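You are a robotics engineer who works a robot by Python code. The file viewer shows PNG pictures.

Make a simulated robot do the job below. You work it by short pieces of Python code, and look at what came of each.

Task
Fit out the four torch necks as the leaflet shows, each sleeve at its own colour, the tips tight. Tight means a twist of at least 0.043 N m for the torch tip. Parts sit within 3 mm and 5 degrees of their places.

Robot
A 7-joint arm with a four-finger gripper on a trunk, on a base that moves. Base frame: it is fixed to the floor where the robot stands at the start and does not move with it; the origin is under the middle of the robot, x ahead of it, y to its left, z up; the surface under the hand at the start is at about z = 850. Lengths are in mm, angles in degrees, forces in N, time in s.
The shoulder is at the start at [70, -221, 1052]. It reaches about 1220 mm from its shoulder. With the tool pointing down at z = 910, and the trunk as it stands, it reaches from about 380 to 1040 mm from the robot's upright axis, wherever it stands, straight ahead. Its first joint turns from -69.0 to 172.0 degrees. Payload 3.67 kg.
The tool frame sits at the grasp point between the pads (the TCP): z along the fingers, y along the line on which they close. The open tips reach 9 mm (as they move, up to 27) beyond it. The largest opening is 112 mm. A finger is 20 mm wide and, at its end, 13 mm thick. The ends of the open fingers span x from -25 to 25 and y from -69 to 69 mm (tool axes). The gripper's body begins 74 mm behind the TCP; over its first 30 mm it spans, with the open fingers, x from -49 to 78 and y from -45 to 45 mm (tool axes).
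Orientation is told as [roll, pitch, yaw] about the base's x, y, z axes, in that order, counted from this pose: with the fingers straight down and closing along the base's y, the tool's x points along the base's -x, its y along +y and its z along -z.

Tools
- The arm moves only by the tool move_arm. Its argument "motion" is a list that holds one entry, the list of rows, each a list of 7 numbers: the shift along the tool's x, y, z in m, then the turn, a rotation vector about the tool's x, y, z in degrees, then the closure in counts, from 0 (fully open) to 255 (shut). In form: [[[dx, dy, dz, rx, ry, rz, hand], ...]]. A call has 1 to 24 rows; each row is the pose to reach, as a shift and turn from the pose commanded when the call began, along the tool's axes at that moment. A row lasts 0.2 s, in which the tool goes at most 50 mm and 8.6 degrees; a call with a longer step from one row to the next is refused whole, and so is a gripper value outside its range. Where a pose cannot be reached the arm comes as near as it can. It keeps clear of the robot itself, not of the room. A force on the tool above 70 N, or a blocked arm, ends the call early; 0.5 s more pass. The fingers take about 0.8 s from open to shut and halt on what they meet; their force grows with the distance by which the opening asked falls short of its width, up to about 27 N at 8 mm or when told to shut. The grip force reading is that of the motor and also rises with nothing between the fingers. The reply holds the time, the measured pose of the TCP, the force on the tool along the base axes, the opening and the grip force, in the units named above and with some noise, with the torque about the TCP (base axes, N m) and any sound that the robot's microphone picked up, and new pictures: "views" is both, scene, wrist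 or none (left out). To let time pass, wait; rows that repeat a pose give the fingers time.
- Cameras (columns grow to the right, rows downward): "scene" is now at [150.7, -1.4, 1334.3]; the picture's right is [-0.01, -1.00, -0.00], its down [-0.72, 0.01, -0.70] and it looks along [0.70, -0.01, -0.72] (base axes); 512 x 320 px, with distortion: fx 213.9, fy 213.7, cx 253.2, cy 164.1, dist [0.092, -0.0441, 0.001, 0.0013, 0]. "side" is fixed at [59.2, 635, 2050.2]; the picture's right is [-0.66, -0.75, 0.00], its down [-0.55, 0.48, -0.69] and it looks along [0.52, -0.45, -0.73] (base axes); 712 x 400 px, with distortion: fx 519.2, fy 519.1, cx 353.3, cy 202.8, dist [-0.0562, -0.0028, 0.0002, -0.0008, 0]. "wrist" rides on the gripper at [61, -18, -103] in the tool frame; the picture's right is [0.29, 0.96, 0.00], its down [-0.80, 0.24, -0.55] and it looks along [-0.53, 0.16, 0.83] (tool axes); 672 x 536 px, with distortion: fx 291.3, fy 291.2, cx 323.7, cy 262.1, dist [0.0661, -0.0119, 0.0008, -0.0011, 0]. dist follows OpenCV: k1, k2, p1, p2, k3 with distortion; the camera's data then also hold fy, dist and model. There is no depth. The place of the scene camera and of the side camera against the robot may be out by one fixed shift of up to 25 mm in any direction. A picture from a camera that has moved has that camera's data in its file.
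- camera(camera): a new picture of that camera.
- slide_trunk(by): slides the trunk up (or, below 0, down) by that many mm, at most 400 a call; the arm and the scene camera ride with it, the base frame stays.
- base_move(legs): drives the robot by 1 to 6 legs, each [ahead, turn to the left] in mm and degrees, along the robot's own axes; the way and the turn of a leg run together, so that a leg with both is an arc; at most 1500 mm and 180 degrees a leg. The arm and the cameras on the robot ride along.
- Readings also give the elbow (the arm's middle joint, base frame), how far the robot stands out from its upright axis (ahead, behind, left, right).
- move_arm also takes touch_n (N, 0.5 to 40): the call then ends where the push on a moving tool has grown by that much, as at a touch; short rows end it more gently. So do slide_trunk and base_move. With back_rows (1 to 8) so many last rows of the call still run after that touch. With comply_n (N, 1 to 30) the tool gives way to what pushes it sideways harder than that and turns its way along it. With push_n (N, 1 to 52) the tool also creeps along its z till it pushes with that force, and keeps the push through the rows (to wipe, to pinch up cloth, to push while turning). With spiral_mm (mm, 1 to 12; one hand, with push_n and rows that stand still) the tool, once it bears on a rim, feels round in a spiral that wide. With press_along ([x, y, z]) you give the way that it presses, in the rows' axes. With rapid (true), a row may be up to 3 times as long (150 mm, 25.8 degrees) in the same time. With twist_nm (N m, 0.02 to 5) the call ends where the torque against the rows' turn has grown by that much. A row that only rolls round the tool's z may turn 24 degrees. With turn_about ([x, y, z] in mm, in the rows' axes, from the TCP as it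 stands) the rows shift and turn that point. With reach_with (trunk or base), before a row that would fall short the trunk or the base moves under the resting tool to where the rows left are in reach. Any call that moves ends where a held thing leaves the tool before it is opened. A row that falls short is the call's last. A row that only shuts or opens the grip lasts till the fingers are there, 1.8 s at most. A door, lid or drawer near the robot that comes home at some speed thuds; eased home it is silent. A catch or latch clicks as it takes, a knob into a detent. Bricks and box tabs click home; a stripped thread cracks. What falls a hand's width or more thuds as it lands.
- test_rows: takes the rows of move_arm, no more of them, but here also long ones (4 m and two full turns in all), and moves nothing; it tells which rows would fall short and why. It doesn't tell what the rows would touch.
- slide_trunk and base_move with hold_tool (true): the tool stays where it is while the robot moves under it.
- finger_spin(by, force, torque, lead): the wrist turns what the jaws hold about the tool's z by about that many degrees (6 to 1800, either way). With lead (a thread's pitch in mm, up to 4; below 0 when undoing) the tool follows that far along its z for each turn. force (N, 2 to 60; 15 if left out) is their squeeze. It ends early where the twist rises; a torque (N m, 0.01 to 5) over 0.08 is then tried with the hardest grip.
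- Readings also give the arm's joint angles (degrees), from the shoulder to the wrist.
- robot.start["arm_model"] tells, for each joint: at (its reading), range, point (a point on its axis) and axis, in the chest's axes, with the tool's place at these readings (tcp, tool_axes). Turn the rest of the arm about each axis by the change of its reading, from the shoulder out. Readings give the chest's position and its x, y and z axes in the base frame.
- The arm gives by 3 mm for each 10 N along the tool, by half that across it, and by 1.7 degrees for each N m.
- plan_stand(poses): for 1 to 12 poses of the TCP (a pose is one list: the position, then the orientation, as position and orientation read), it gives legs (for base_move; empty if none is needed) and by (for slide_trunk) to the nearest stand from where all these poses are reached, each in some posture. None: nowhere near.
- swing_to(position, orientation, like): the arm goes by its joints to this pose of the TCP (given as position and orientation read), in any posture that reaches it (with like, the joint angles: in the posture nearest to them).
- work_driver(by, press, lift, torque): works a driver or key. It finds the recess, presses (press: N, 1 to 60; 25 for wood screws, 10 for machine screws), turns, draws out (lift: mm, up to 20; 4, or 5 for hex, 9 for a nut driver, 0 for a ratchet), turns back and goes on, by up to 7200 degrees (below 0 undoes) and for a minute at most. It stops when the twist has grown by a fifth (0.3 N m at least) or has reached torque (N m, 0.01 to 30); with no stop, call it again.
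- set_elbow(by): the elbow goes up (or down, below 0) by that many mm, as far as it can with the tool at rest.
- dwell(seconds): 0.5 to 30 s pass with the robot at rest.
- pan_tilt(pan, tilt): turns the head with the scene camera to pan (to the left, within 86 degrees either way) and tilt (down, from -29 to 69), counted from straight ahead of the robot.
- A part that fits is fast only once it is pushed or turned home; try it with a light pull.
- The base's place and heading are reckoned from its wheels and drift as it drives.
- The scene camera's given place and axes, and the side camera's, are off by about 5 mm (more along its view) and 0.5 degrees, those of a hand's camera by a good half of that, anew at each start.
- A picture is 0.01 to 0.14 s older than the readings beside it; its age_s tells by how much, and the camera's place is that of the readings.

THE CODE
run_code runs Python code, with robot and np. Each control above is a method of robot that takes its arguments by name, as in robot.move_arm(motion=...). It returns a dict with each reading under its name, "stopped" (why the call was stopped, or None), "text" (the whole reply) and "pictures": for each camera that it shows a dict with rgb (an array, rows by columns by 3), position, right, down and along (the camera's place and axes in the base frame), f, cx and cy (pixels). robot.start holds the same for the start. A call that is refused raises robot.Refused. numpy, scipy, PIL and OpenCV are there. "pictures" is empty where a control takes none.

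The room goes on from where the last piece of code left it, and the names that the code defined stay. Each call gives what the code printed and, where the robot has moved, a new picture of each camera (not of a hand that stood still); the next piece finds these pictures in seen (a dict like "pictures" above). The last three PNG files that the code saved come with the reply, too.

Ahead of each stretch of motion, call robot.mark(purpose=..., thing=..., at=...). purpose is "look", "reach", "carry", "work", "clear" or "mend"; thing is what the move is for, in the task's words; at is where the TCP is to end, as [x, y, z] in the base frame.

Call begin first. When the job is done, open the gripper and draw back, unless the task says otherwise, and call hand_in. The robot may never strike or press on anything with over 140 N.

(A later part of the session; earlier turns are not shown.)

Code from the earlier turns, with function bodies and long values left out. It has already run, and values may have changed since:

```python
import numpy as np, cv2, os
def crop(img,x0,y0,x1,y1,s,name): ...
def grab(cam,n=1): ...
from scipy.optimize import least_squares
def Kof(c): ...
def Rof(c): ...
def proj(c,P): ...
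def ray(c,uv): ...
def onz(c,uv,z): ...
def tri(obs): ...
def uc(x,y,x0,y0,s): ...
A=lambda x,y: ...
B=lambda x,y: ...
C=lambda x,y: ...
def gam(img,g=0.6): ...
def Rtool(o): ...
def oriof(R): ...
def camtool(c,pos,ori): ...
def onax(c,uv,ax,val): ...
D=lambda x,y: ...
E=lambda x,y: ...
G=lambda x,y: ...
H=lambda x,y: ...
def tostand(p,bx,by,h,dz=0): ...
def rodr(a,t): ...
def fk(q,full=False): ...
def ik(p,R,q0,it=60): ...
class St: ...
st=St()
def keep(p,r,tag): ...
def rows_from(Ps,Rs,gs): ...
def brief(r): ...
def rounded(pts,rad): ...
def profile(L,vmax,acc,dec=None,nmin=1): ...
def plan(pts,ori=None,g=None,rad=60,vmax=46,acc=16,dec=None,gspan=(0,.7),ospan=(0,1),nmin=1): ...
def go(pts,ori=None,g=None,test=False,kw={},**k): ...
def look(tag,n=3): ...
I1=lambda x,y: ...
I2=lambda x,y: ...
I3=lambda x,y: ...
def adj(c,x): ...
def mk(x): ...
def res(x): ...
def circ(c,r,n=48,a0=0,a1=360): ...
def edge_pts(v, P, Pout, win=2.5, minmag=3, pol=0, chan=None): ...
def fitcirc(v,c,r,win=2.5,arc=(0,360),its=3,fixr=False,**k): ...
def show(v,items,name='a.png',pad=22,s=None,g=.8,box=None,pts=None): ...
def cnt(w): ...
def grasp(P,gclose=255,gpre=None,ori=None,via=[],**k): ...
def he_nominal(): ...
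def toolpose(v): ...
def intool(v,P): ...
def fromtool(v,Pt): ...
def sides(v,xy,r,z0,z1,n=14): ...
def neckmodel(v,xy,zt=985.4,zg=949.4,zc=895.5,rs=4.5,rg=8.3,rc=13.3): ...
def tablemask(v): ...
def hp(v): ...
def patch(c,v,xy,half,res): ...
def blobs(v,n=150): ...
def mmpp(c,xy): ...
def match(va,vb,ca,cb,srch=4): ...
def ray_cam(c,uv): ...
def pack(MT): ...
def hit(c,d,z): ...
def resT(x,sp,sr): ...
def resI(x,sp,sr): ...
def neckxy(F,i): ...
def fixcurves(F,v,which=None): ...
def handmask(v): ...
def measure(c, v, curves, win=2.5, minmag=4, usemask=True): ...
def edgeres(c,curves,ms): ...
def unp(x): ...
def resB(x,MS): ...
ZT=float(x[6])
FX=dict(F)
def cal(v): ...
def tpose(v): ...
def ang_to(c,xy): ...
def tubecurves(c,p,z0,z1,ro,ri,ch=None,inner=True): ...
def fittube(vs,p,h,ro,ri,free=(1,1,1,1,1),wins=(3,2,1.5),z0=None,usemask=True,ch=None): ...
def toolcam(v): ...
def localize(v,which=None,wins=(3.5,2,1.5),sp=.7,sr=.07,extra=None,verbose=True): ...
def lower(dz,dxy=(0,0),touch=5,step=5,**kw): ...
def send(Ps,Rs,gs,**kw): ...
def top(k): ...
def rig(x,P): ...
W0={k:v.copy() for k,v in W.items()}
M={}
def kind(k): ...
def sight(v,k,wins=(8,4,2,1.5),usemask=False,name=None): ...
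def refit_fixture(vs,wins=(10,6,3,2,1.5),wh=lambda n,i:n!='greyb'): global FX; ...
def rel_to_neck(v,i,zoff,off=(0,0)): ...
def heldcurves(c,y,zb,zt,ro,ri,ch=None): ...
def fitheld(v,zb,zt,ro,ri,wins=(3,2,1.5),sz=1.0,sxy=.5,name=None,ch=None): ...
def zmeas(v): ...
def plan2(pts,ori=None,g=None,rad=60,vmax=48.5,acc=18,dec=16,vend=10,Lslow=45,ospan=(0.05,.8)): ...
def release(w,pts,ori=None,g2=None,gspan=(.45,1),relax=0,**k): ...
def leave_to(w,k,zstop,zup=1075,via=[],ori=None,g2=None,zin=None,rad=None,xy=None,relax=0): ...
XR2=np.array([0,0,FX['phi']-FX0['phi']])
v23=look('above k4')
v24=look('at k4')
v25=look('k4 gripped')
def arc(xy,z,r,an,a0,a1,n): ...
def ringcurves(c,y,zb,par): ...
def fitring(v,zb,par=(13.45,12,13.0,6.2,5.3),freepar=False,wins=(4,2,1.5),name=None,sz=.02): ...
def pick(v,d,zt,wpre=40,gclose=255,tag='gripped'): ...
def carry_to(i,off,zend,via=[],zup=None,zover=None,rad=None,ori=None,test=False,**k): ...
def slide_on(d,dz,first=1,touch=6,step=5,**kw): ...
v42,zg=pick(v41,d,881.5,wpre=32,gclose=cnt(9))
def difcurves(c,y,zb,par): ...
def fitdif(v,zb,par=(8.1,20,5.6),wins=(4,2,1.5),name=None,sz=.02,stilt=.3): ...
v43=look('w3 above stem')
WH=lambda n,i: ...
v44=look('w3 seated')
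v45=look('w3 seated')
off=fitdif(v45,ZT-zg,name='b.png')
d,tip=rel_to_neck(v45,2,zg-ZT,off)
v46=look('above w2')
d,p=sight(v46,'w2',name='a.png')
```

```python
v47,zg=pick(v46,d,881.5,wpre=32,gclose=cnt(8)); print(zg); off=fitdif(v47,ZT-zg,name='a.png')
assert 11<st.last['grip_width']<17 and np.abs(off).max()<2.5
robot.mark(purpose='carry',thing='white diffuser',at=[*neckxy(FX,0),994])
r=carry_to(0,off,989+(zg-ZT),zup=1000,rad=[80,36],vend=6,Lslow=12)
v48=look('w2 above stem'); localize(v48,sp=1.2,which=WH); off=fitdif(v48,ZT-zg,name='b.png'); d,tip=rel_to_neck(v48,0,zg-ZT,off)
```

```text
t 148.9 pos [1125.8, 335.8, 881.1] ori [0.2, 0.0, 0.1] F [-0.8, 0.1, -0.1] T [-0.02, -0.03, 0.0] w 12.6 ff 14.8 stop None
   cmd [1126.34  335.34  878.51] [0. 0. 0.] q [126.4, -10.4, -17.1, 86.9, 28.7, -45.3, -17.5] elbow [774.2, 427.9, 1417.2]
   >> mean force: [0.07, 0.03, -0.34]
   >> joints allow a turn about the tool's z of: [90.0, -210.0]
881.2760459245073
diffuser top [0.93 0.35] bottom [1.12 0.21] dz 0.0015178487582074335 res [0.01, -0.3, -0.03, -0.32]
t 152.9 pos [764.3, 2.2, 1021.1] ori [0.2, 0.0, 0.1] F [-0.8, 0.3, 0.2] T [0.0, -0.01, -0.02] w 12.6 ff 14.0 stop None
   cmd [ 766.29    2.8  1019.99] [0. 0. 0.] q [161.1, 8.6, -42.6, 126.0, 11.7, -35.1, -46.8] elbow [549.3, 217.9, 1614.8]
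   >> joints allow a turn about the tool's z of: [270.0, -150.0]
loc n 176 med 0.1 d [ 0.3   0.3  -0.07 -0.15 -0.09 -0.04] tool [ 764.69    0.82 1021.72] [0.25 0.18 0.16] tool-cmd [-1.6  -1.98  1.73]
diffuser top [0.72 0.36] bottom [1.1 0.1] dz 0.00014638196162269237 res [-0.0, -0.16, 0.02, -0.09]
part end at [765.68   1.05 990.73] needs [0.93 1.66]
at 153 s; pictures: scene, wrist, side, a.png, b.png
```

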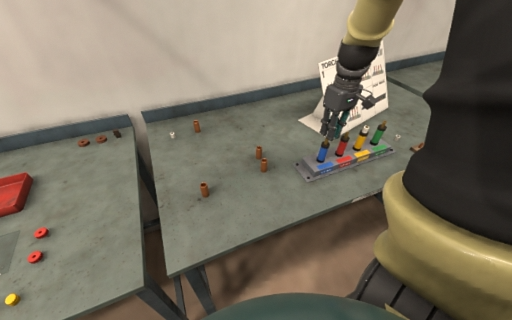

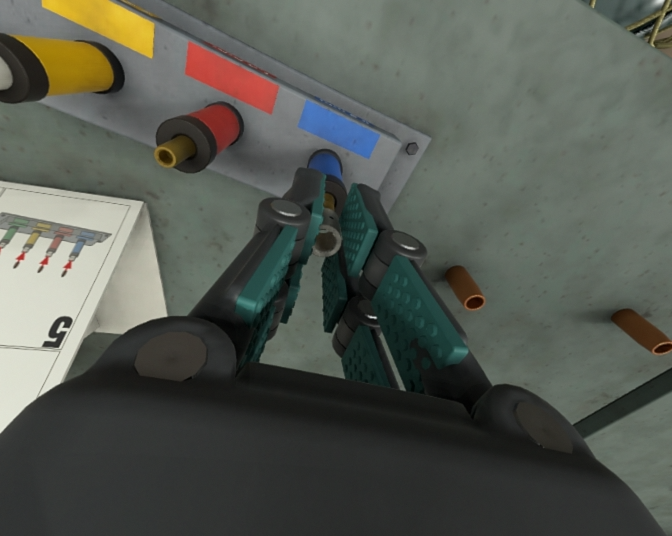

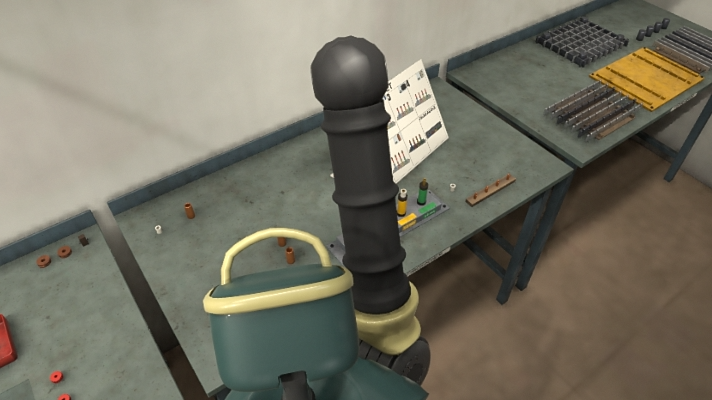

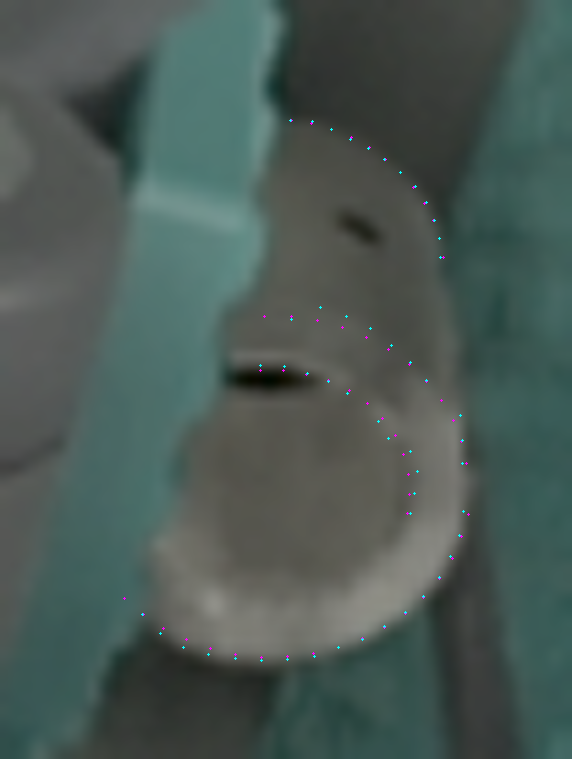

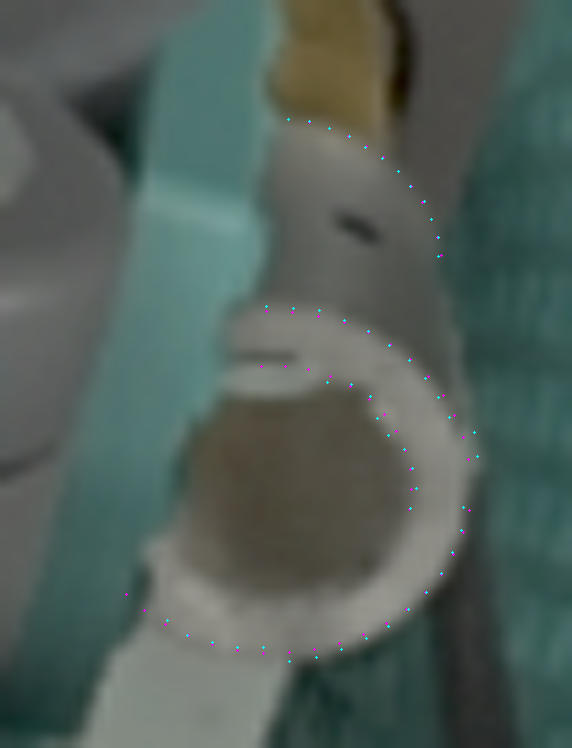

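```python
OFFD=np.array([0.95,0.2])
d,tip=rel_to_neck(v48,0,zg-ZT,OFFD)
r=slide_on(d-[0.3,0.15],tip[2]-962+2.5,first=1.5,touch=5)
v49=look('w2 seated'); localize(v49,sp=1.2,which=WH); d,tip=rel_to_neck(v49,0,zg-ZT,OFFD)
```

```text
part end at [765.54   1.15 990.73] needs [1.08 1.56]
t 155.3 pos [766.3, 4.7, 992.8] ori [0.2, 0.0, 0.1] F [0.1, 0.4, 1.3] T [-0.03, 0.04, -0.02] w 12.6 ff 14.0 stop stopped in row 8: the force on the tool changed by as much as was asked; the commanded pose now lies on the row's line, as far along as the tool got
   cmd [767.07   4.21 992.8 ] [0. 0. 0.] q [159.1, 10.6, -41.5, 126.6, 12.0, -31.5, -46.7] elbow [570.0, 199.8, 1606.8]
   >> joints allow a turn about the tool's z of: [270.0, -150.0]
   >> stopped in row 8: the force on the tool changed by as much as was asked; the commanded pose now lies on the row's line, as far along as the tool got
loc n 165 med 0.1 d [-1.04  0.8   0.28 -0.02 -0.07  0.02] tool [766.01   2.92 993.02] [0.21 0.16 0.15] tool-cmd [-1.06 -1.29  0.22]
part end at [766.87   3.23 962.03] needs [-0.26 -0.52]
at 155 s; pictures: scene, wrist, side
```

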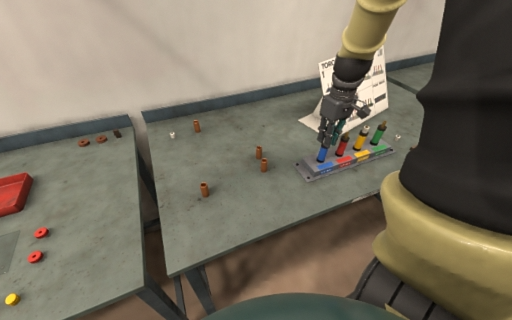

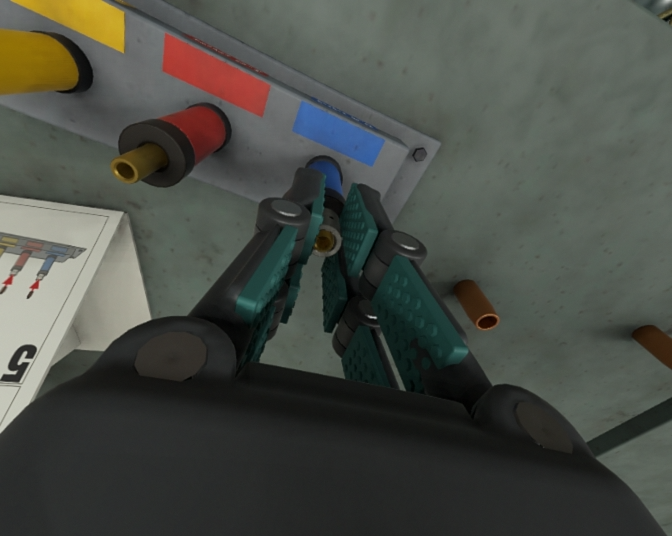

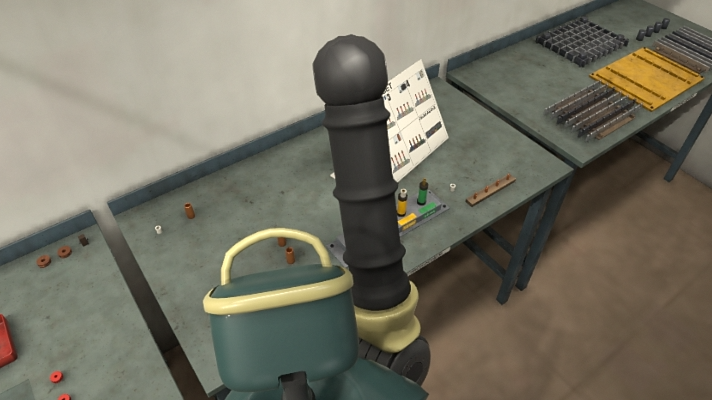

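```python
st.R=Rtool([0.12,0.0,0.08])
M['w1']=np.array([1197.7,421.3])
robot.mark(purpose='reach',thing='white diffuser',at=[*M['w1'],881.5])
r=leave_to(36,'w1',940,zup=1050,zin=1010,ori=[0,0,0],rad=[30,70])
v50=look('above w1'); d,p=sight(v50,'w1',name='a.png')
```

```text
t 159.8 pos [1197.7, 420.2, 939.9] ori [0.2, 0.0, 0.1] F [0.1, 0.7, 0.5] T [-0.01, 0.06, 0.0] w 34.7 ff 0.1 stop None
   cmd [1197.7  421.3  940. ] [0. 0. 0.] q [124.1, -12.5, -14.8, 71.2, 23.4, -56.7, -5.9] elbow [779.3, 447.2, 1398.0]
   >> joints allow a turn about the tool's z of: [100.0, -210.0]
w1 at [1196.24  420.48] moved [-1.46 -0.82] n 70 med 0.1 tool [1196.63  419.81  940.14] rel [-0.38  0.68]
at 160 s; pictures: scene, wrist, side, a.png
```

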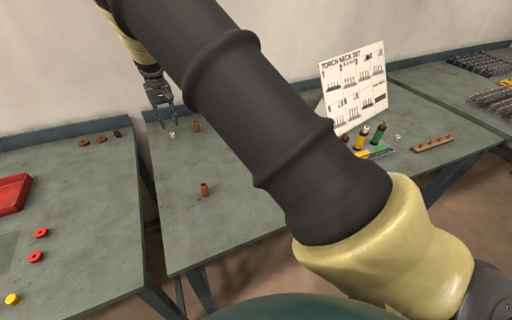

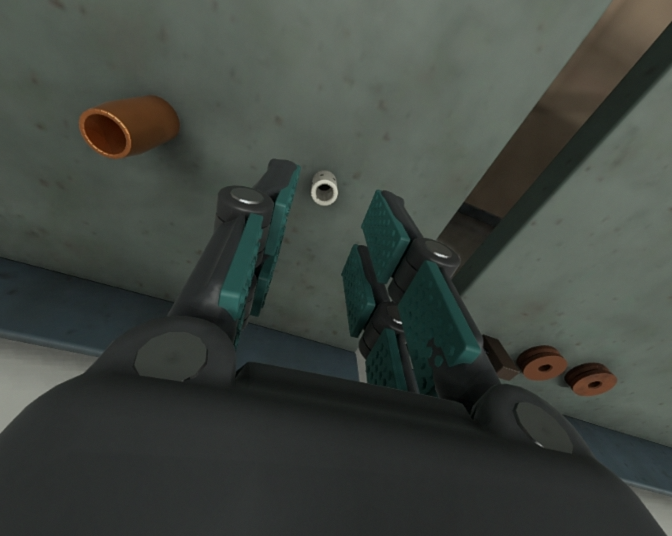

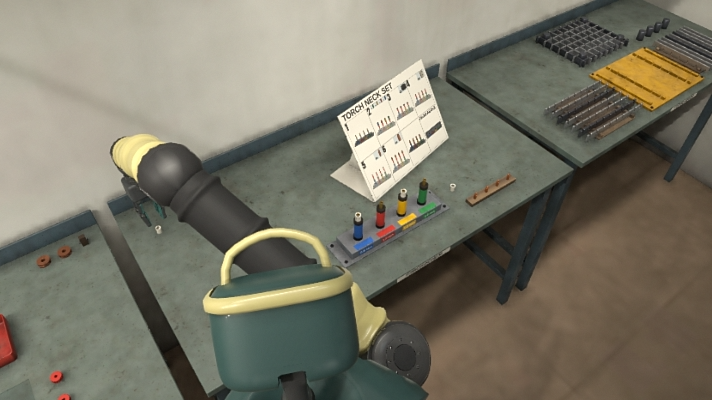

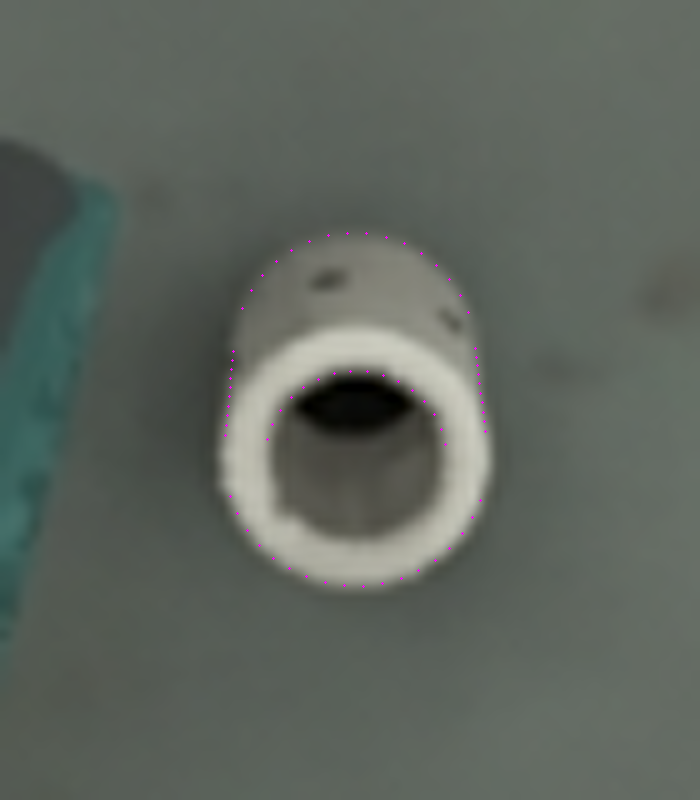

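```python
v51,zg=pick(v50,d,881.5,wpre=32,gclose=cnt(8)); print(zg); off=fitdif(v51,ZT-zg)
assert 11<st.last['grip_width']<17 and np.abs(off).max()<2.5
OFFCMD=np.array([-1.0,-1.0,0])
robot.mark(purpose='carry',thing='white diffuser',at=[*neckxy(FX,1),994])
r=carry_to(1,OFFD,989+(zg-ZT),zup=1005,rad=[80,36],vend=6,Lslow=12)
v52=look('w1 above stem'); localize(v52,sp=1.2,which=WH); off=fitdif(v52,ZT-zg,name='b.png'); d,tip=rel_to_neck(v52,1,zg-ZT,off)
```

```text
t 161.8 pos [1198.1, 419.9, 882.4] ori [0.1, -0.1, 0.1] F [0.5, -0.4, 1.2] T [0.0, -0.01, 0.06] w 12.8 ff 15.8 stop None
   cmd [1197.32  421.98  881.48] [0. 0. 0.] q [120.4, -12.1, -14.2, 71.2, 23.4, -52.5, -5.9] elbow [798.1, 446.8, 1367.8]
   >> mean force: [0.15, -0.03, 0.15]
   >> joints allow a turn about the tool's z of: [190.0, -210.0]
882.7663255585624
diffuser top [0.98 0.17] bottom [0.99 0.12] dz 0.0014231240175195839 res [-0.0, -0.19, -0.09, 0.24]
t 166.8 pos [757.7, -76.6, 1020.8] ori [0.1, -0.1, 0.1] F [0.2, -0.8, -1.1] T [-0.03, 0.0, -0.01] w 12.8 ff 14.8 stop None
   cmd [ 758.58  -75.89 1021.48] [0. 0. 0.] q [161.6, 14.7, -47.8, 120.2, 7.1, -37.0, -49.2] elbow [542.0, 164.1, 1603.8]
   >> joints allow a turn about the tool's z of: [270.0, -140.0]
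loc n 206 med 0.1 d [ 0.6   1.09  0.08 -0.18 -0.02 -0.03] tool [ 757.94  -76.77 1021.45] [0.15 0.05 0.16] tool-cmd [-0.63 -0.88 -0.03]
diffuser top [0.88 0.24] bottom [0.96 0.31] dz -4.490442945950136e-05 res [-0.01, 0.01, -0.02, -0.09]
part end at [758.87 -76.38 988.97] needs [-0.35 -0.31]
at 167 s; pictures: scene, wrist, side, b.png
```

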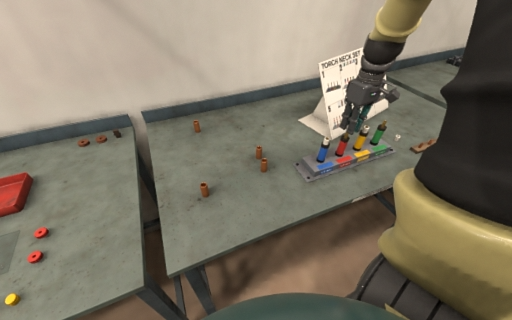

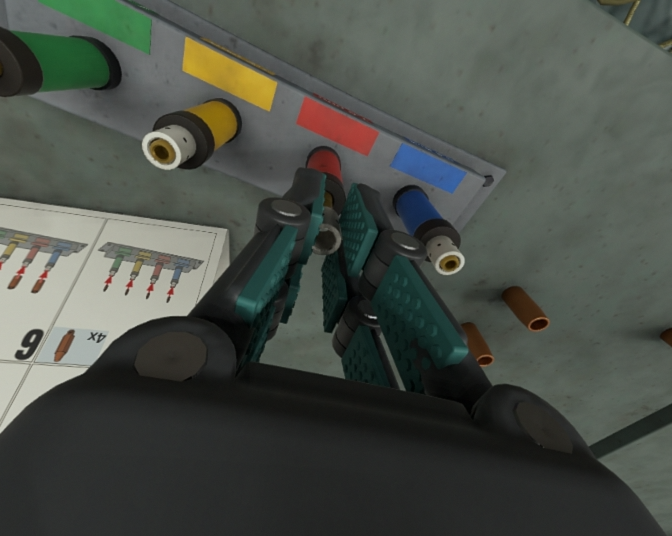

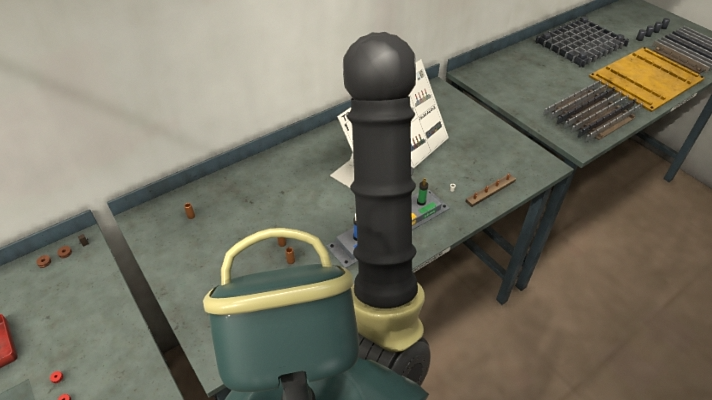

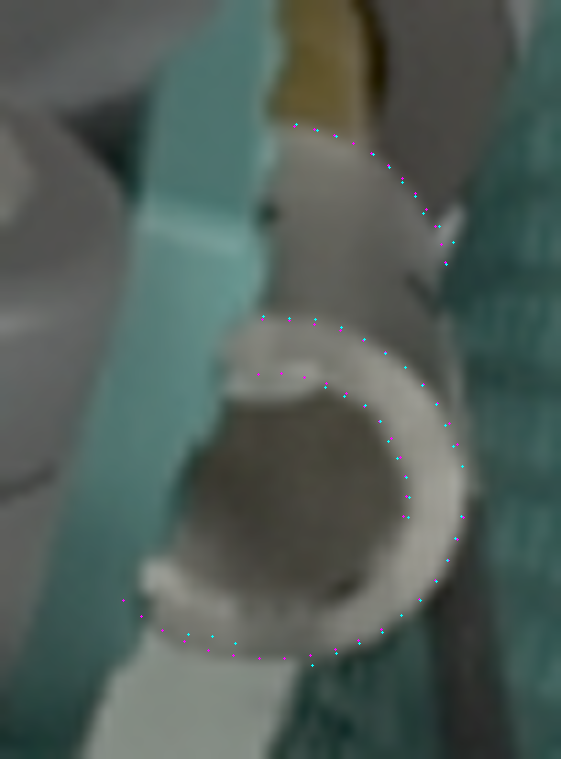

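```python
d,tip=rel_to_neck(v52,1,zg-ZT,OFFD)
r=slide_on(d-[0.2,0.15],tip[2]-962+2.5,first=1.5,touch=5)
v53=look('w1 seated'); localize(v53,sp=1.2,which=WH); d,tip=rel_to_neck(v53,1,zg-ZT,OFFD)
crop(gam(v24['rgb'],.7),340,0,560,135,5,'a.png'); crop(gam(v25['rgb'],.7),360,20,580,155,5,'b.png'); crop(gam(v52['rgb'],.8),0,230,220,380,5,'c.png')
```

```text
part end at [758.86 -76.49 988.97] needs [-0.34 -0.2 ]
t 169.0 pos [757.7, -75.5, 994.5] ori [0.2, -0.1, 0.1] F [-1.3, 2.0, 1.1] T [0.05, 0.0, 0.0] w 12.8 ff 15.1 stop stopped in row 7: the force on the tool changed by as much as was asked; the commanded pose now lies on the row's line, as far along as the tool got
   cmd [758.04 -76.25 994.5 ] [0. 0. 0.] q [160.0, 16.7, -47.1, 120.7, 7.1, -34.0, -49.3] elbow [556.5, 148.0, 1591.9]
   >> joints allow a turn about the tool's z of: [270.0, -140.0]
   >> stopped in row 7: the force on the tool changed by as much as was asked; the commanded pose now lies on the row's line, as far along as the tool got
loc n 196 med 0.1 d [ 0.4  -0.2   0.96 -0.04  0.05 -0.06] tool [757.51 -77.29 994.74] [0.16 0.02 0.18] tool-cmd [-0.53 -1.05  0.24]
part end at [758.45 -77.   962.26] needs [0.08 0.31]
at 169 s; pictures: scene, wrist, side, a.png, b.png, c.png
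```

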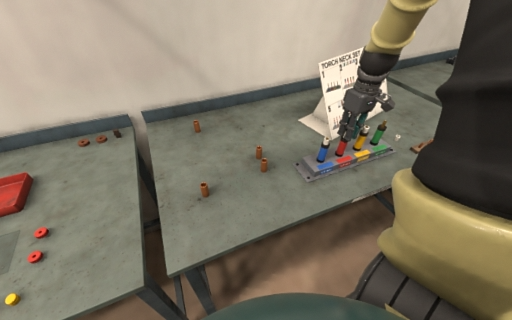

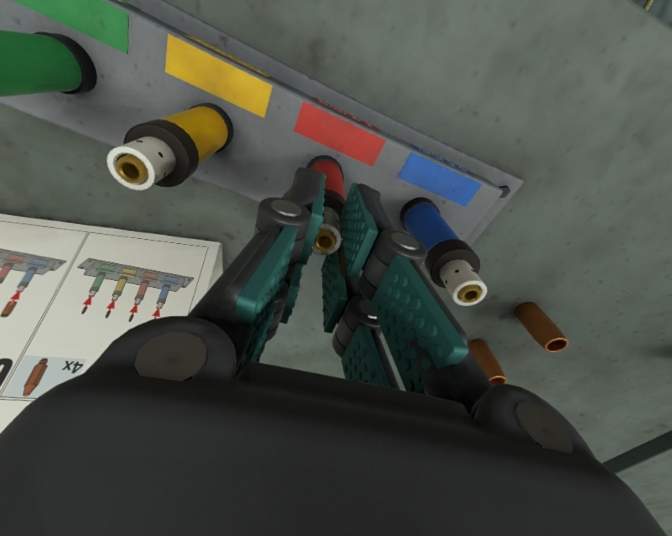

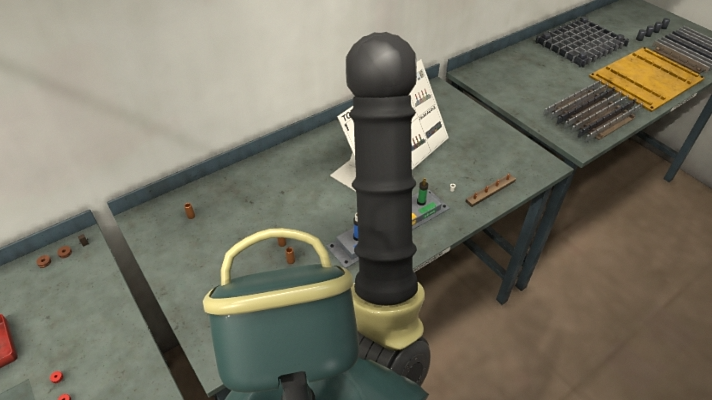

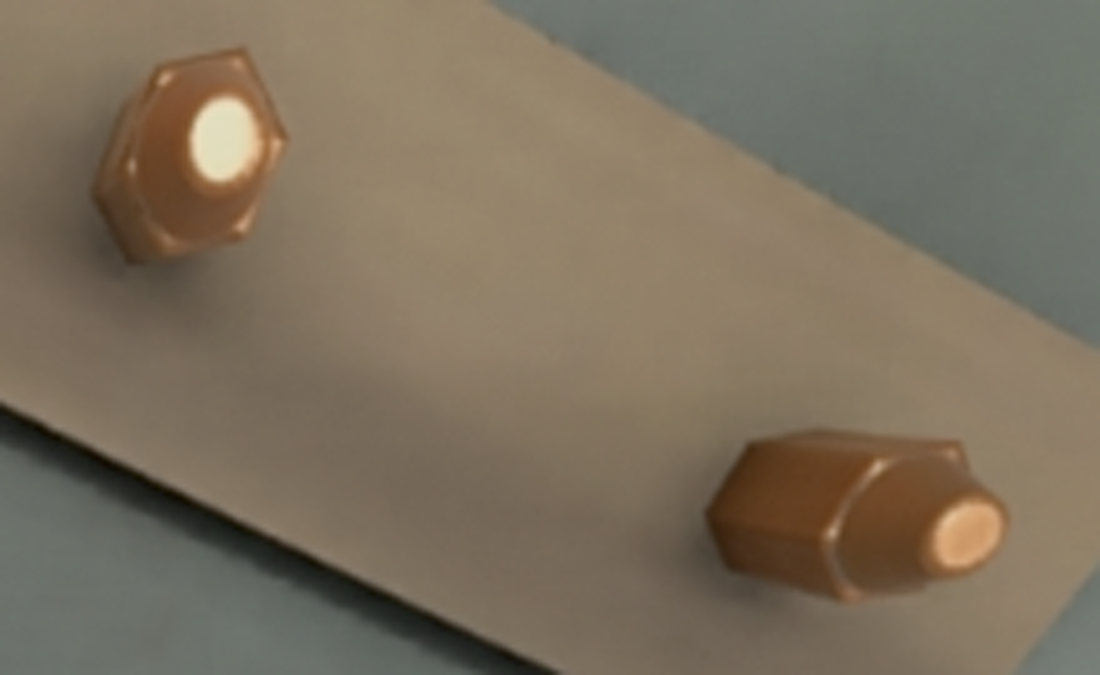

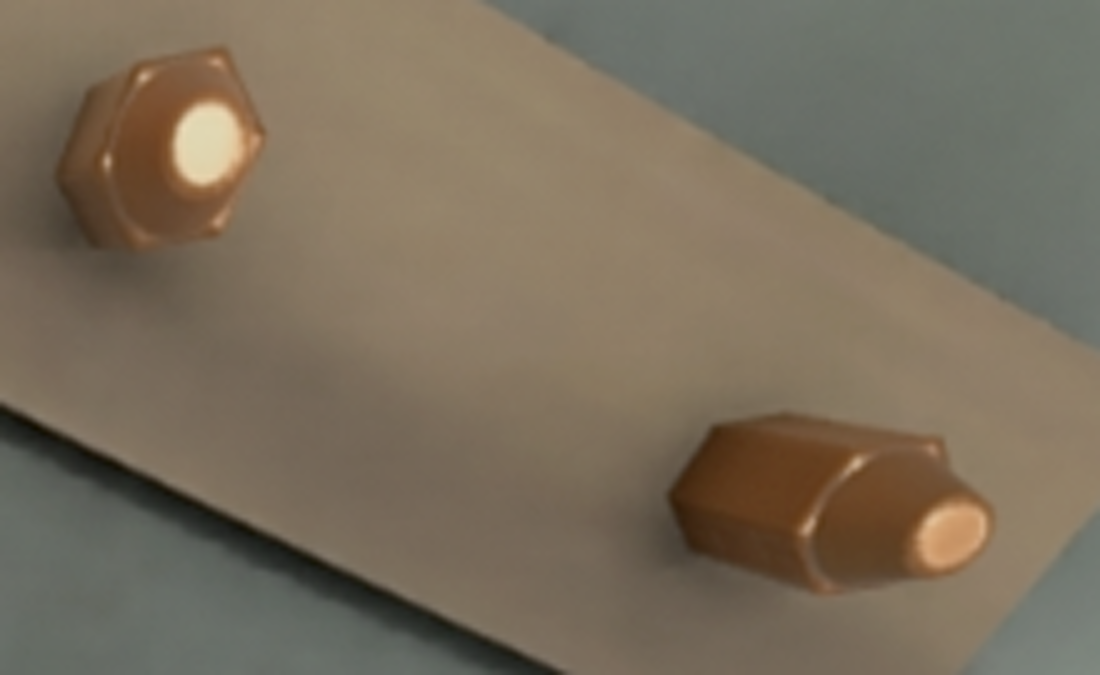

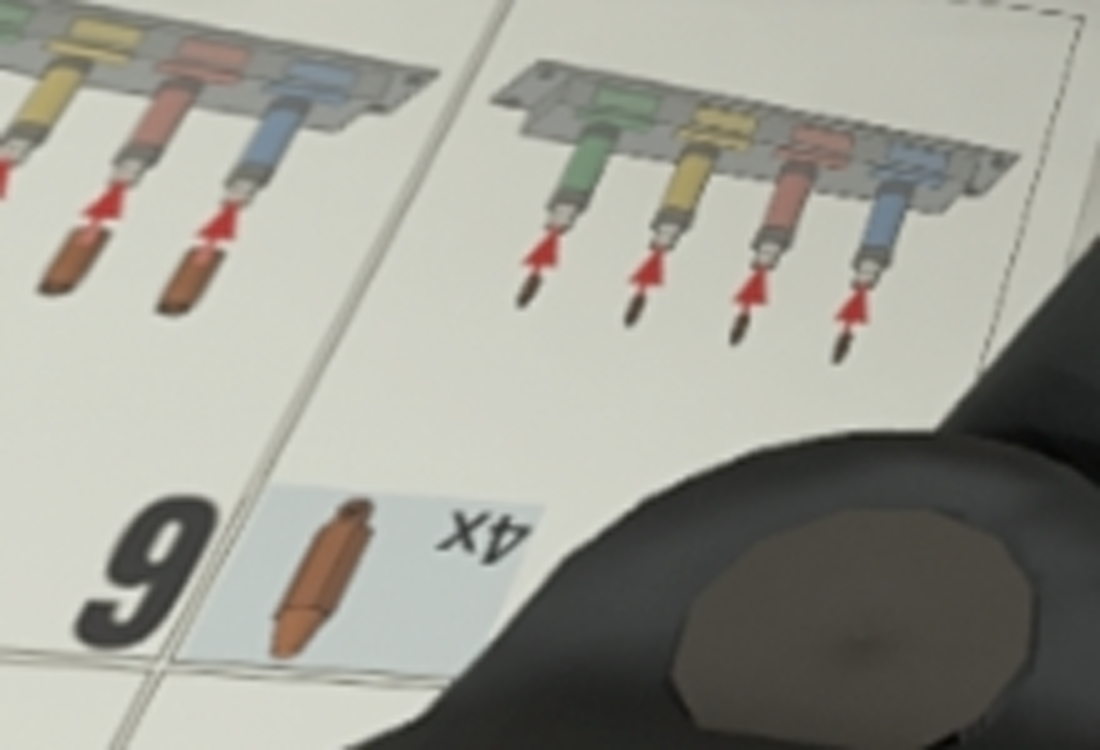

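```python
J=lambda x,y:uc(x,y,340,0,5); K_=lambda x,y:uc(x,y,360,20,5); L_=lambda x,y:uc(x,y,240,0,4)
v23['d']=np.zeros(6); v24['d']=np.zeros(6)
c23,c24,c25=cal(v23),cal(v24),cal(v25)
def hexpts(xy,z,af,a): 
    t=np.radians(a+30+60*np.arange(6)); return np.c_[xy[0]+af/np.sqrt(3)*np.cos(t),xy[1]+af/np.sqrt(3)*np.sin(t),np.full(6,z)]
ob=[(c24,'t1',[J(966,532)],[J(880,462),J(828,540),J(848,602),J(962,442)],[J(752,441),J(704,513),J(728,570),J(818,428)]),
    (c25,'t1',[K_(951,535)],[K_(858,460),K_(808,532),K_(826,595),K_(945,437)],[K_(717,426),K_(667,496),K_(690,550),K_(783,411)]),
    (c24,'t2',[J(224,138)],[J(160,68),J(245,47),J(289,138),J(244,237),J(168,250),J(126,165)],[J(92,197),J(130,264)]),
    (c25,'t2',[K_(207,143)],[K_(141,66),K_(227,46),K_(267,135),K_(222,234),K_(140,250),K_(101,160)],[K_(56,180),K_(95,247),K_(93,90)]),
    (c23,'t1',[L_(988,510)],[L_(948,472),L_(923,505),L_(935,542),L_(990,460)],[L_(886,450),L_(866,490)]),
    (c23,'t2',[L_(596,317)],[],[]),(c23,'t3',[L_(132,73)],[L_(108,33),L_(155,22),L_(93,90),L_(128,140),L_(180,125),L_(184,75)],[L_(200,97),L_(188,146),L_(140,152)])]
def rs(x):
    af,z0,z1,z2=x[:4]; r=[]; T={'t1':x[4:7],'t2':x[7:10],'t3':x[10:13]}
    for c,k,tp,up,lo in ob:
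        t=T[k]; r+=list(proj(c,[t[0],t[1],z2])[0]-tp[0])
        for pts_,z in((up,z1),(lo,z0)):
            u=proj(c,hexpts(t,z,af,t[2]))
            for p in pts_: i=np.linalg.norm(u-p,axis=1).argmin(); r+=list(u[i]-p)
    return np.array(r)
best=None
for a in(0,20,40):
    s=least_squares(rs,[10,862,880,887,*M['t1'],a,*M['t2'],a,*M['t3'],a],loss='soft_l1')
    if best is None or s.cost<best.cost: best=s
print(best.x,best.cost,np.abs(best.fun).max())
x_=best.x
show(c24,[hexpts(x_[4:7],z,x_[0],x_[6]) for z in x_[1:3]]+[hexpts(x_[7:10],z,x_[0],x_[9]) for z in x_[1:3]],'a.png',s=5)
print('rack corners',tri([(c23,np.array([525.5,108.5])),(c24,np.array([581,84.])),(c25,np.array([597.5,100.]))]))
```

```text
[   7.64  869.53  886.27  892.41  657.16 -394.92   24.48  652.25 -442.68   24.78  647.5  -491.52   23.96] 52.36482565369935 3.3044615011273493
rack corners (array([ 645.5 , -369.78,  869.65]), [array([-0.5, -0.2]), array([1.3, 1.1]), array([-0.5, -0.8])])
at 169 s; pictures: a.png
```

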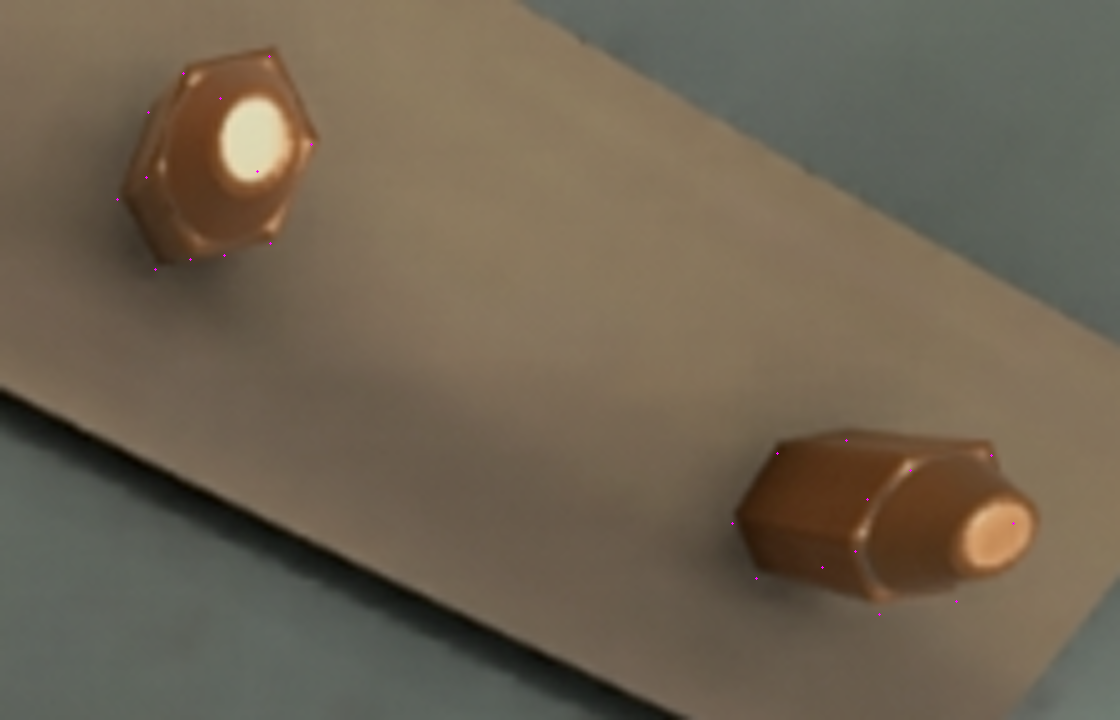

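```python
robot.mark(purpose='clear',thing='white diffuser',at=[758,-76,1075])
r=release(36,[(st.P[0],st.P[1],1075)],vmax=40)
v54=look('before turn'); localize(v54,sp=1.2,which=WH)
robot.mark(purpose='reach',thing='white diffuser',at=[758,-76,1075])
r=robot.base_move(legs=[[0,-38]],hold_tool=True); brief(r); print(r['robot x, y, heading'],r['chest position'],r['chest axes'])
st.last=r; st.stand=2; st.P=np.array(r['position'],float); st.R=Rtool(r['orientation'])
v55=look('after turn')
c=cal(v55); show(c,[q[2] for q in fixcurves(FX,c)],'a.png',box=(50,0,550,300),s=2)
```

```text
t 170.8 pos [756.6, -77.3, 1075.7] ori [0.2, -0.2, 0.1] F [-1.1, 0.2, 0.1] T [0.01, 0.0, 0.0] w 35.0 ff 0.1 stop None
   cmd [ 758.04  -76.25 1075.  ] [0. 0. 0.] q [162.2, 9.2, -50.8, 118.5, 12.0, -43.9, -53.9] elbow [539.9, 207.4, 1619.3]
   >> joints allow a turn about the tool's z of: [280.0, -130.0]
loc n 275 med 0.1 d [-1.35  0.39 -0.85 -0.01 -0.06 -0.07] tool [ 756.81  -77.43 1076.1 ] [0.28 0.02 0.15] tool-cmd [-1.23 -1.18  1.1 ]
t 177.2 pos [748.8, -82.8, 1075.7] ori [-0.1, 0.0, -0.6] F [-0.7, 0.2, 0.6] T [0.01, -0.03, 0.0] w 35.0 ff 0.1 stop None
   cmd [ 758.04  -76.25 1075.  ] [0. 0. 0.] q [150.6, -10.3, -10.6, 102.4, 18.1, -51.2, -48.2] elbow [479.3, 207.9, 1570.2]
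[262.3, 512.3, -32.6] [259.1, 512.0, 1141.4] [[0.8406, -0.5417, -0.0003], [0.5417, 0.8406, 0.0003], [0.0001, -0.0004, 1.0]]
at 177 s; pictures: scene, wrist, side, a.png
```

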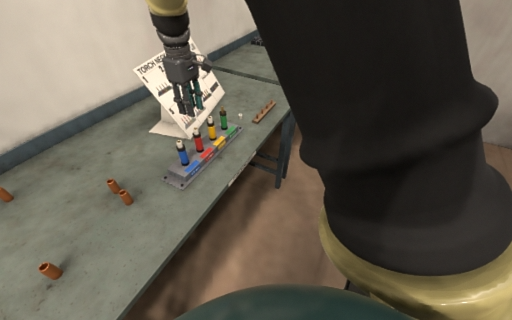

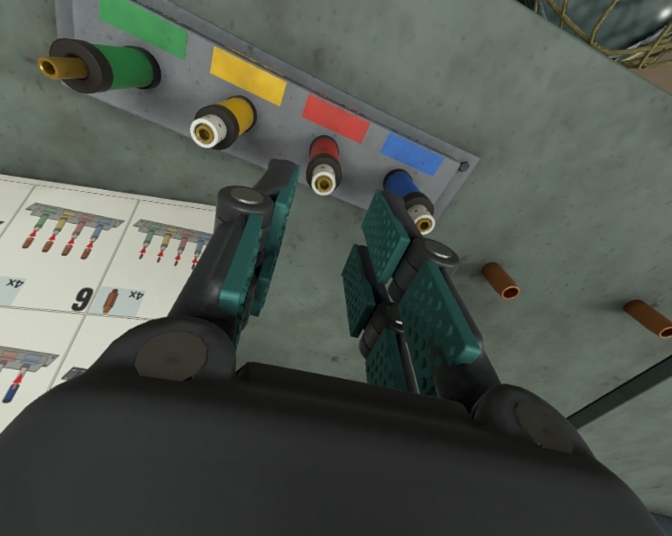

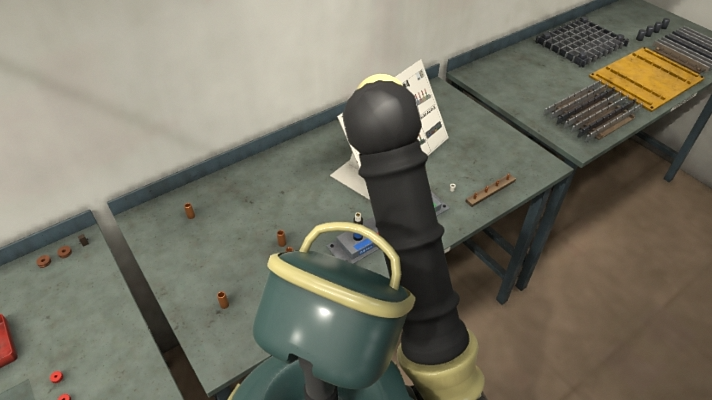

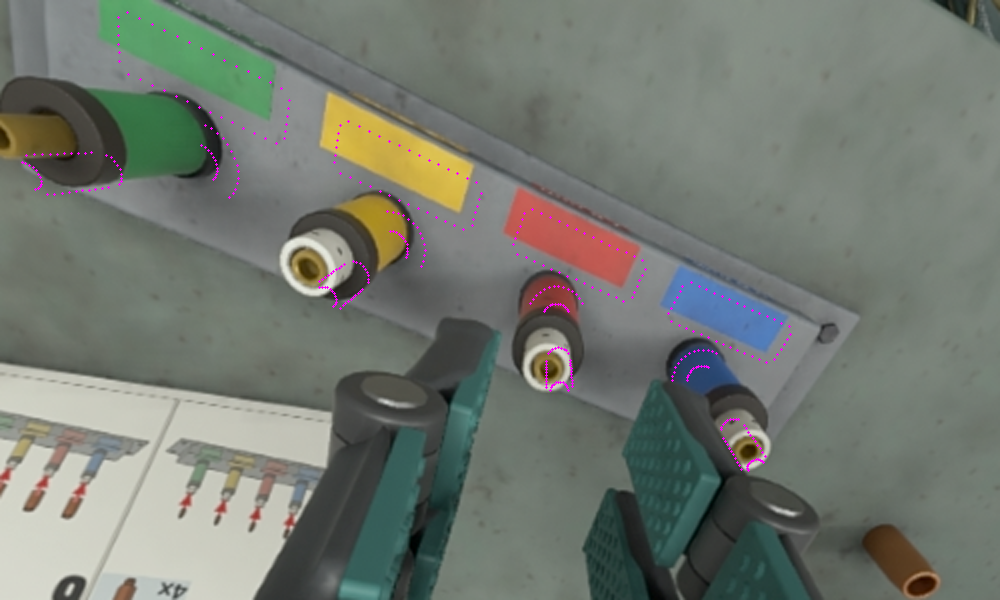

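```python
WH=lambda n,i:n in('lab','colb','mouth')
def reregister(vs,guess=(0,0,0)):
    global FX
    Fo=dict(FX); FX=dict(FX); FX['fx']+=guess[0]; FX['fy']+=guess[1]; FX['phi']+=guess[2]
    refit_fixture(vs,wins=(6,3,2,1.5),wh=WH)
    X=np.array([0,0,FX['phi']-Fo['phi']]); X[:2]=np.array([FX['fx'],FX['fy']])-rig(X,[Fo['fx'],Fo['fy']])
    for k in M: M[k]=rig(X,M[k])
    print('map moved',X); return Fo,X
sight(v50,'n4',name='b.png'); 
for k in('t1','t2','t3','t4'): M[k]=rig(XR2,W0[k][:2]-[1.2,.8])
FX1,X12=reregister([v55],(-7.5,-5,-.7))
print(M)
robot.mark(purpose='reach',thing='white diffuser',at=[*M['w4'],881.5])
t=M['w4']
r=go([(t[0],t[1],1050),(t[0],t[1],940)],ori=[0,0,0],rad=75,dec=12); print(r['chest axes'])
v56=look('above w4'); d,p=sight(v56,'w4',name='a.png')
```

```text
n4 at [1189.08  317.13] moved [-0.72 -0.86] n 56 med 0.56 tool [1196.63  419.81  940.14] rel [  -7.55 -102.68]
shift [ 0.25 -0.38  0.15] n 250 med 0.09810306704835227 [[ 0.   -0.06  0.1  -0.19 -0.13 -0.05]]
map moved [-5.19 -6.78 -0.55]
{'red': array([1252.04,  422.31]), 'yel': array([1248.97,  288.8 ]), 'grn': array([1210.97,   16.76]), 'n1': array([842.44, 403.62]), 'n2': array([841.3 , 181.14]), 'n3': array([908.55, 163.11]), 'n4': array([1185.95,  307.58]), 'w1': array([1194.1 ,  410.86]), 'w2': array([1122.02,  327.77]), 'w3': array([859.05, -69.  ]), 'w4': array([ 726.9 , -383.15]), 'k1': array([1114.03,  170.21]), 'k2': array([1005.49,  170.02]), 'k3': array([663.88,  12.34]), 'k4': array([ 710.62, -450.15]), 't1': array([ 646.35, -396.32]), 't2': array([ 641.31, -445.9 ]), 't3': array([ 635.19, -495.2 ]), 't4': array([ 629.53, -544.62])}
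t 180.0 pos [728.0, -383.9, 939.3] ori [0.0, 0.1, 0.0] F [0.2, -0.5, -0.9] T [0.0, 0.0, -0.02] w 35.0 ff 0.0 stop None
   cmd [ 726.9  -383.15  940.  ] [0. 0. 0.] q [125.6, 10.3, -18.4, 71.2, 11.1, -54.7, -58.3] elbow [504.4, -35.6, 1408.6]
   >> joints allow a turn about the tool's z of: [260.0, -150.0]
[[0.8406, -0.5417, -0.0002], [0.5417, 0.8406, 0.0005], [-0.0001, -0.0005, 1.0]]
w4 at [ 728.06 -384.42] moved [ 1.17 -1.26] n 66 med 0.11 tool [ 728.4  -383.61  939.43] rel [-0.34 -0.81]
at 180 s; pictures: scene, wrist, side, b.png, a.png
```

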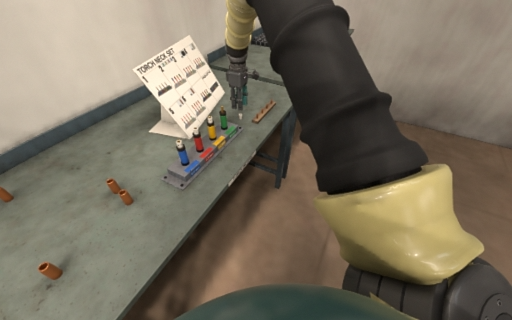

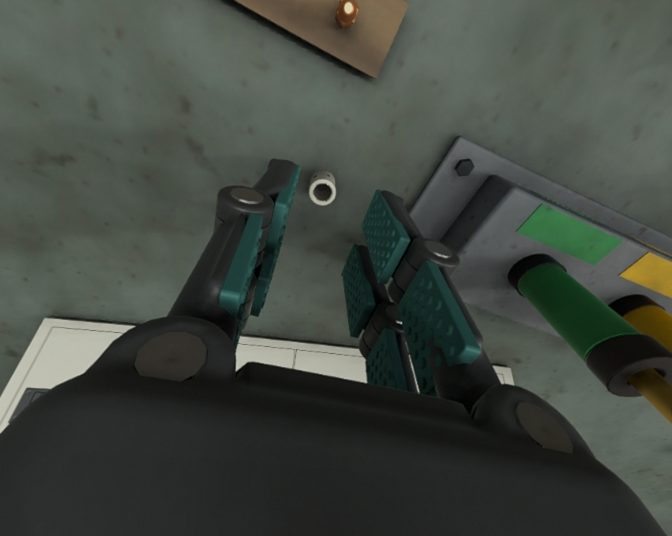

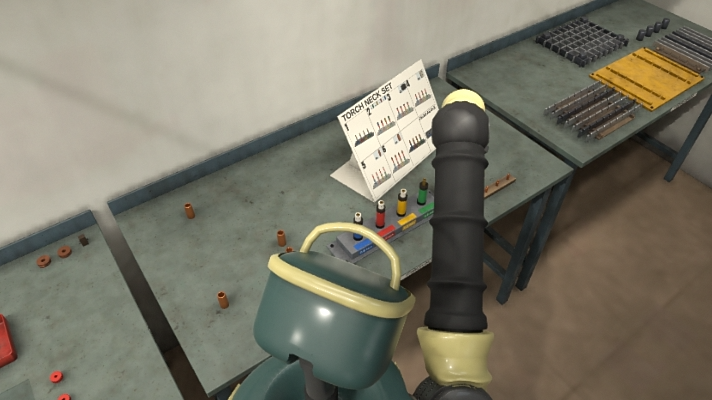

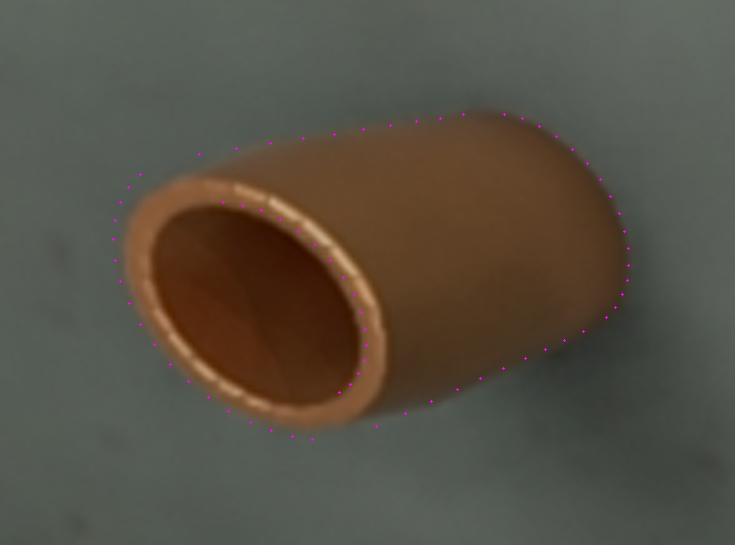

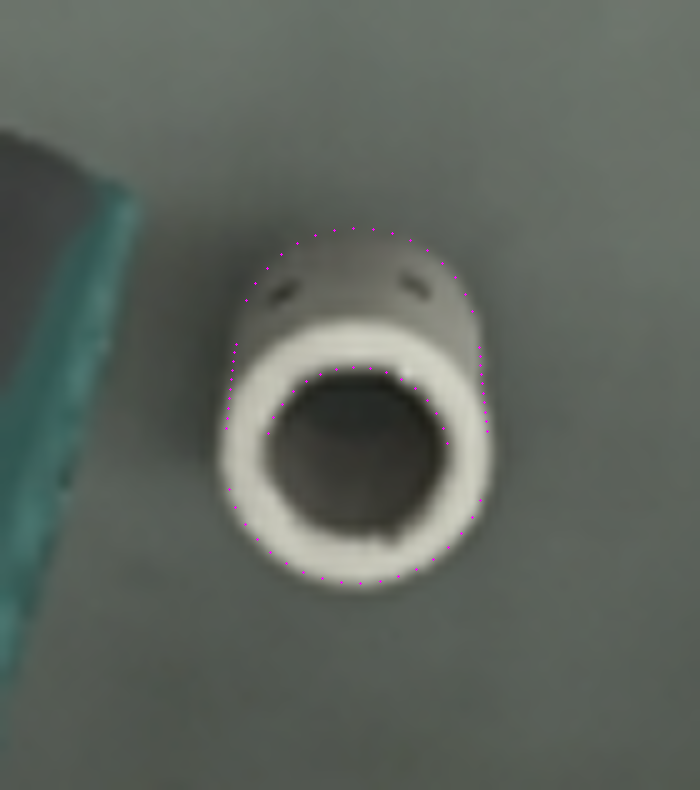

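```python
v57,zg=pick(v56,d-[0.8,0.2],881.5,wpre=32,gclose=cnt(8)); print(zg); off=fitdif(v57,ZT-zg)
assert 11<st.last['grip_width']<17 and np.abs(off).max()<2.5
OFFCMD=np.array([0.5,0,0])
robot.mark(purpose='carry',thing='white diffuser',at=[*neckxy(FX,3),994])
r=carry_to(3,OFFD,989+(zg-ZT),zup=1060,rad=[60,36],vend=6,Lslow=12)
v58=look('w4 above stem'); refit_fixture([v55,v58],wins=(3,2,1.5),wh=WH); off=fitdif(v58,ZT-zg,name='b.png'); d,tip=rel_to_neck(v58,3,zg-ZT,off); print(tpose(v58)[0]-st.P)
```

```text
t 181.7 pos [726.4, -383.8, 880.1] ori [0.1, 0.1, -0.1] F [0.7, 0.5, 0.0] T [-0.03, -0.02, 0.0] w 12.7 ff 10.8 stop None
   cmd [ 725.76 -384.16  882.13] [0. 0. 0.] q [121.6, 10.9, -17.7, 71.0, 12.2, -51.1, -59.0] elbow [517.1, -48.4, 1378.6]
   >> mean force: [-0.39, 0.14, -0.16]
   >> joints allow a turn about the tool's z of: [260.0, -150.0]
880.2316282071558
diffuser top [0.72 0.17] bottom [0.84 0.32] dz 0.002399645397331937 res [-0.0, -0.23, -0.23, 0.08]
t 184.4 pos [734.7, -241.6, 1018.7] ori [0.1, 0.1, 0.0] F [-0.4, -0.3, -0.7] T [0.01, 0.0, 0.0] w 12.4 ff 15.1 stop None
   cmd [ 732.52 -240.95 1018.94] [0. 0. 0.] q [139.3, 0.7, -16.5, 89.7, 13.0, -51.5, -54.1] elbow [494.7, 74.8, 1515.0]
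   >> joints allow a turn about the tool's z of: [140.0, -160.0]
shift [ 0.25 -0.59 -0.08] n 484 med 0.09796687588038354 [[-0.53  0.02  0.18 -0.19 -0.08 -0.12]
 [ 0.53 -0.82  1.18 -0.08 -0.04  0.01]]
diffuser top [0.63 0.14] bottom [0.7  0.16] dz -0.00022124648931040602 res [-0.02, -0.09, -0.02, 0.24]
part end at [ 734.62 -241.15  988.82] needs [-0.57 -0.17]
[ 1.48 -0.43 -0.18]
at 184 s; pictures: scene, wrist, side, b.png
```

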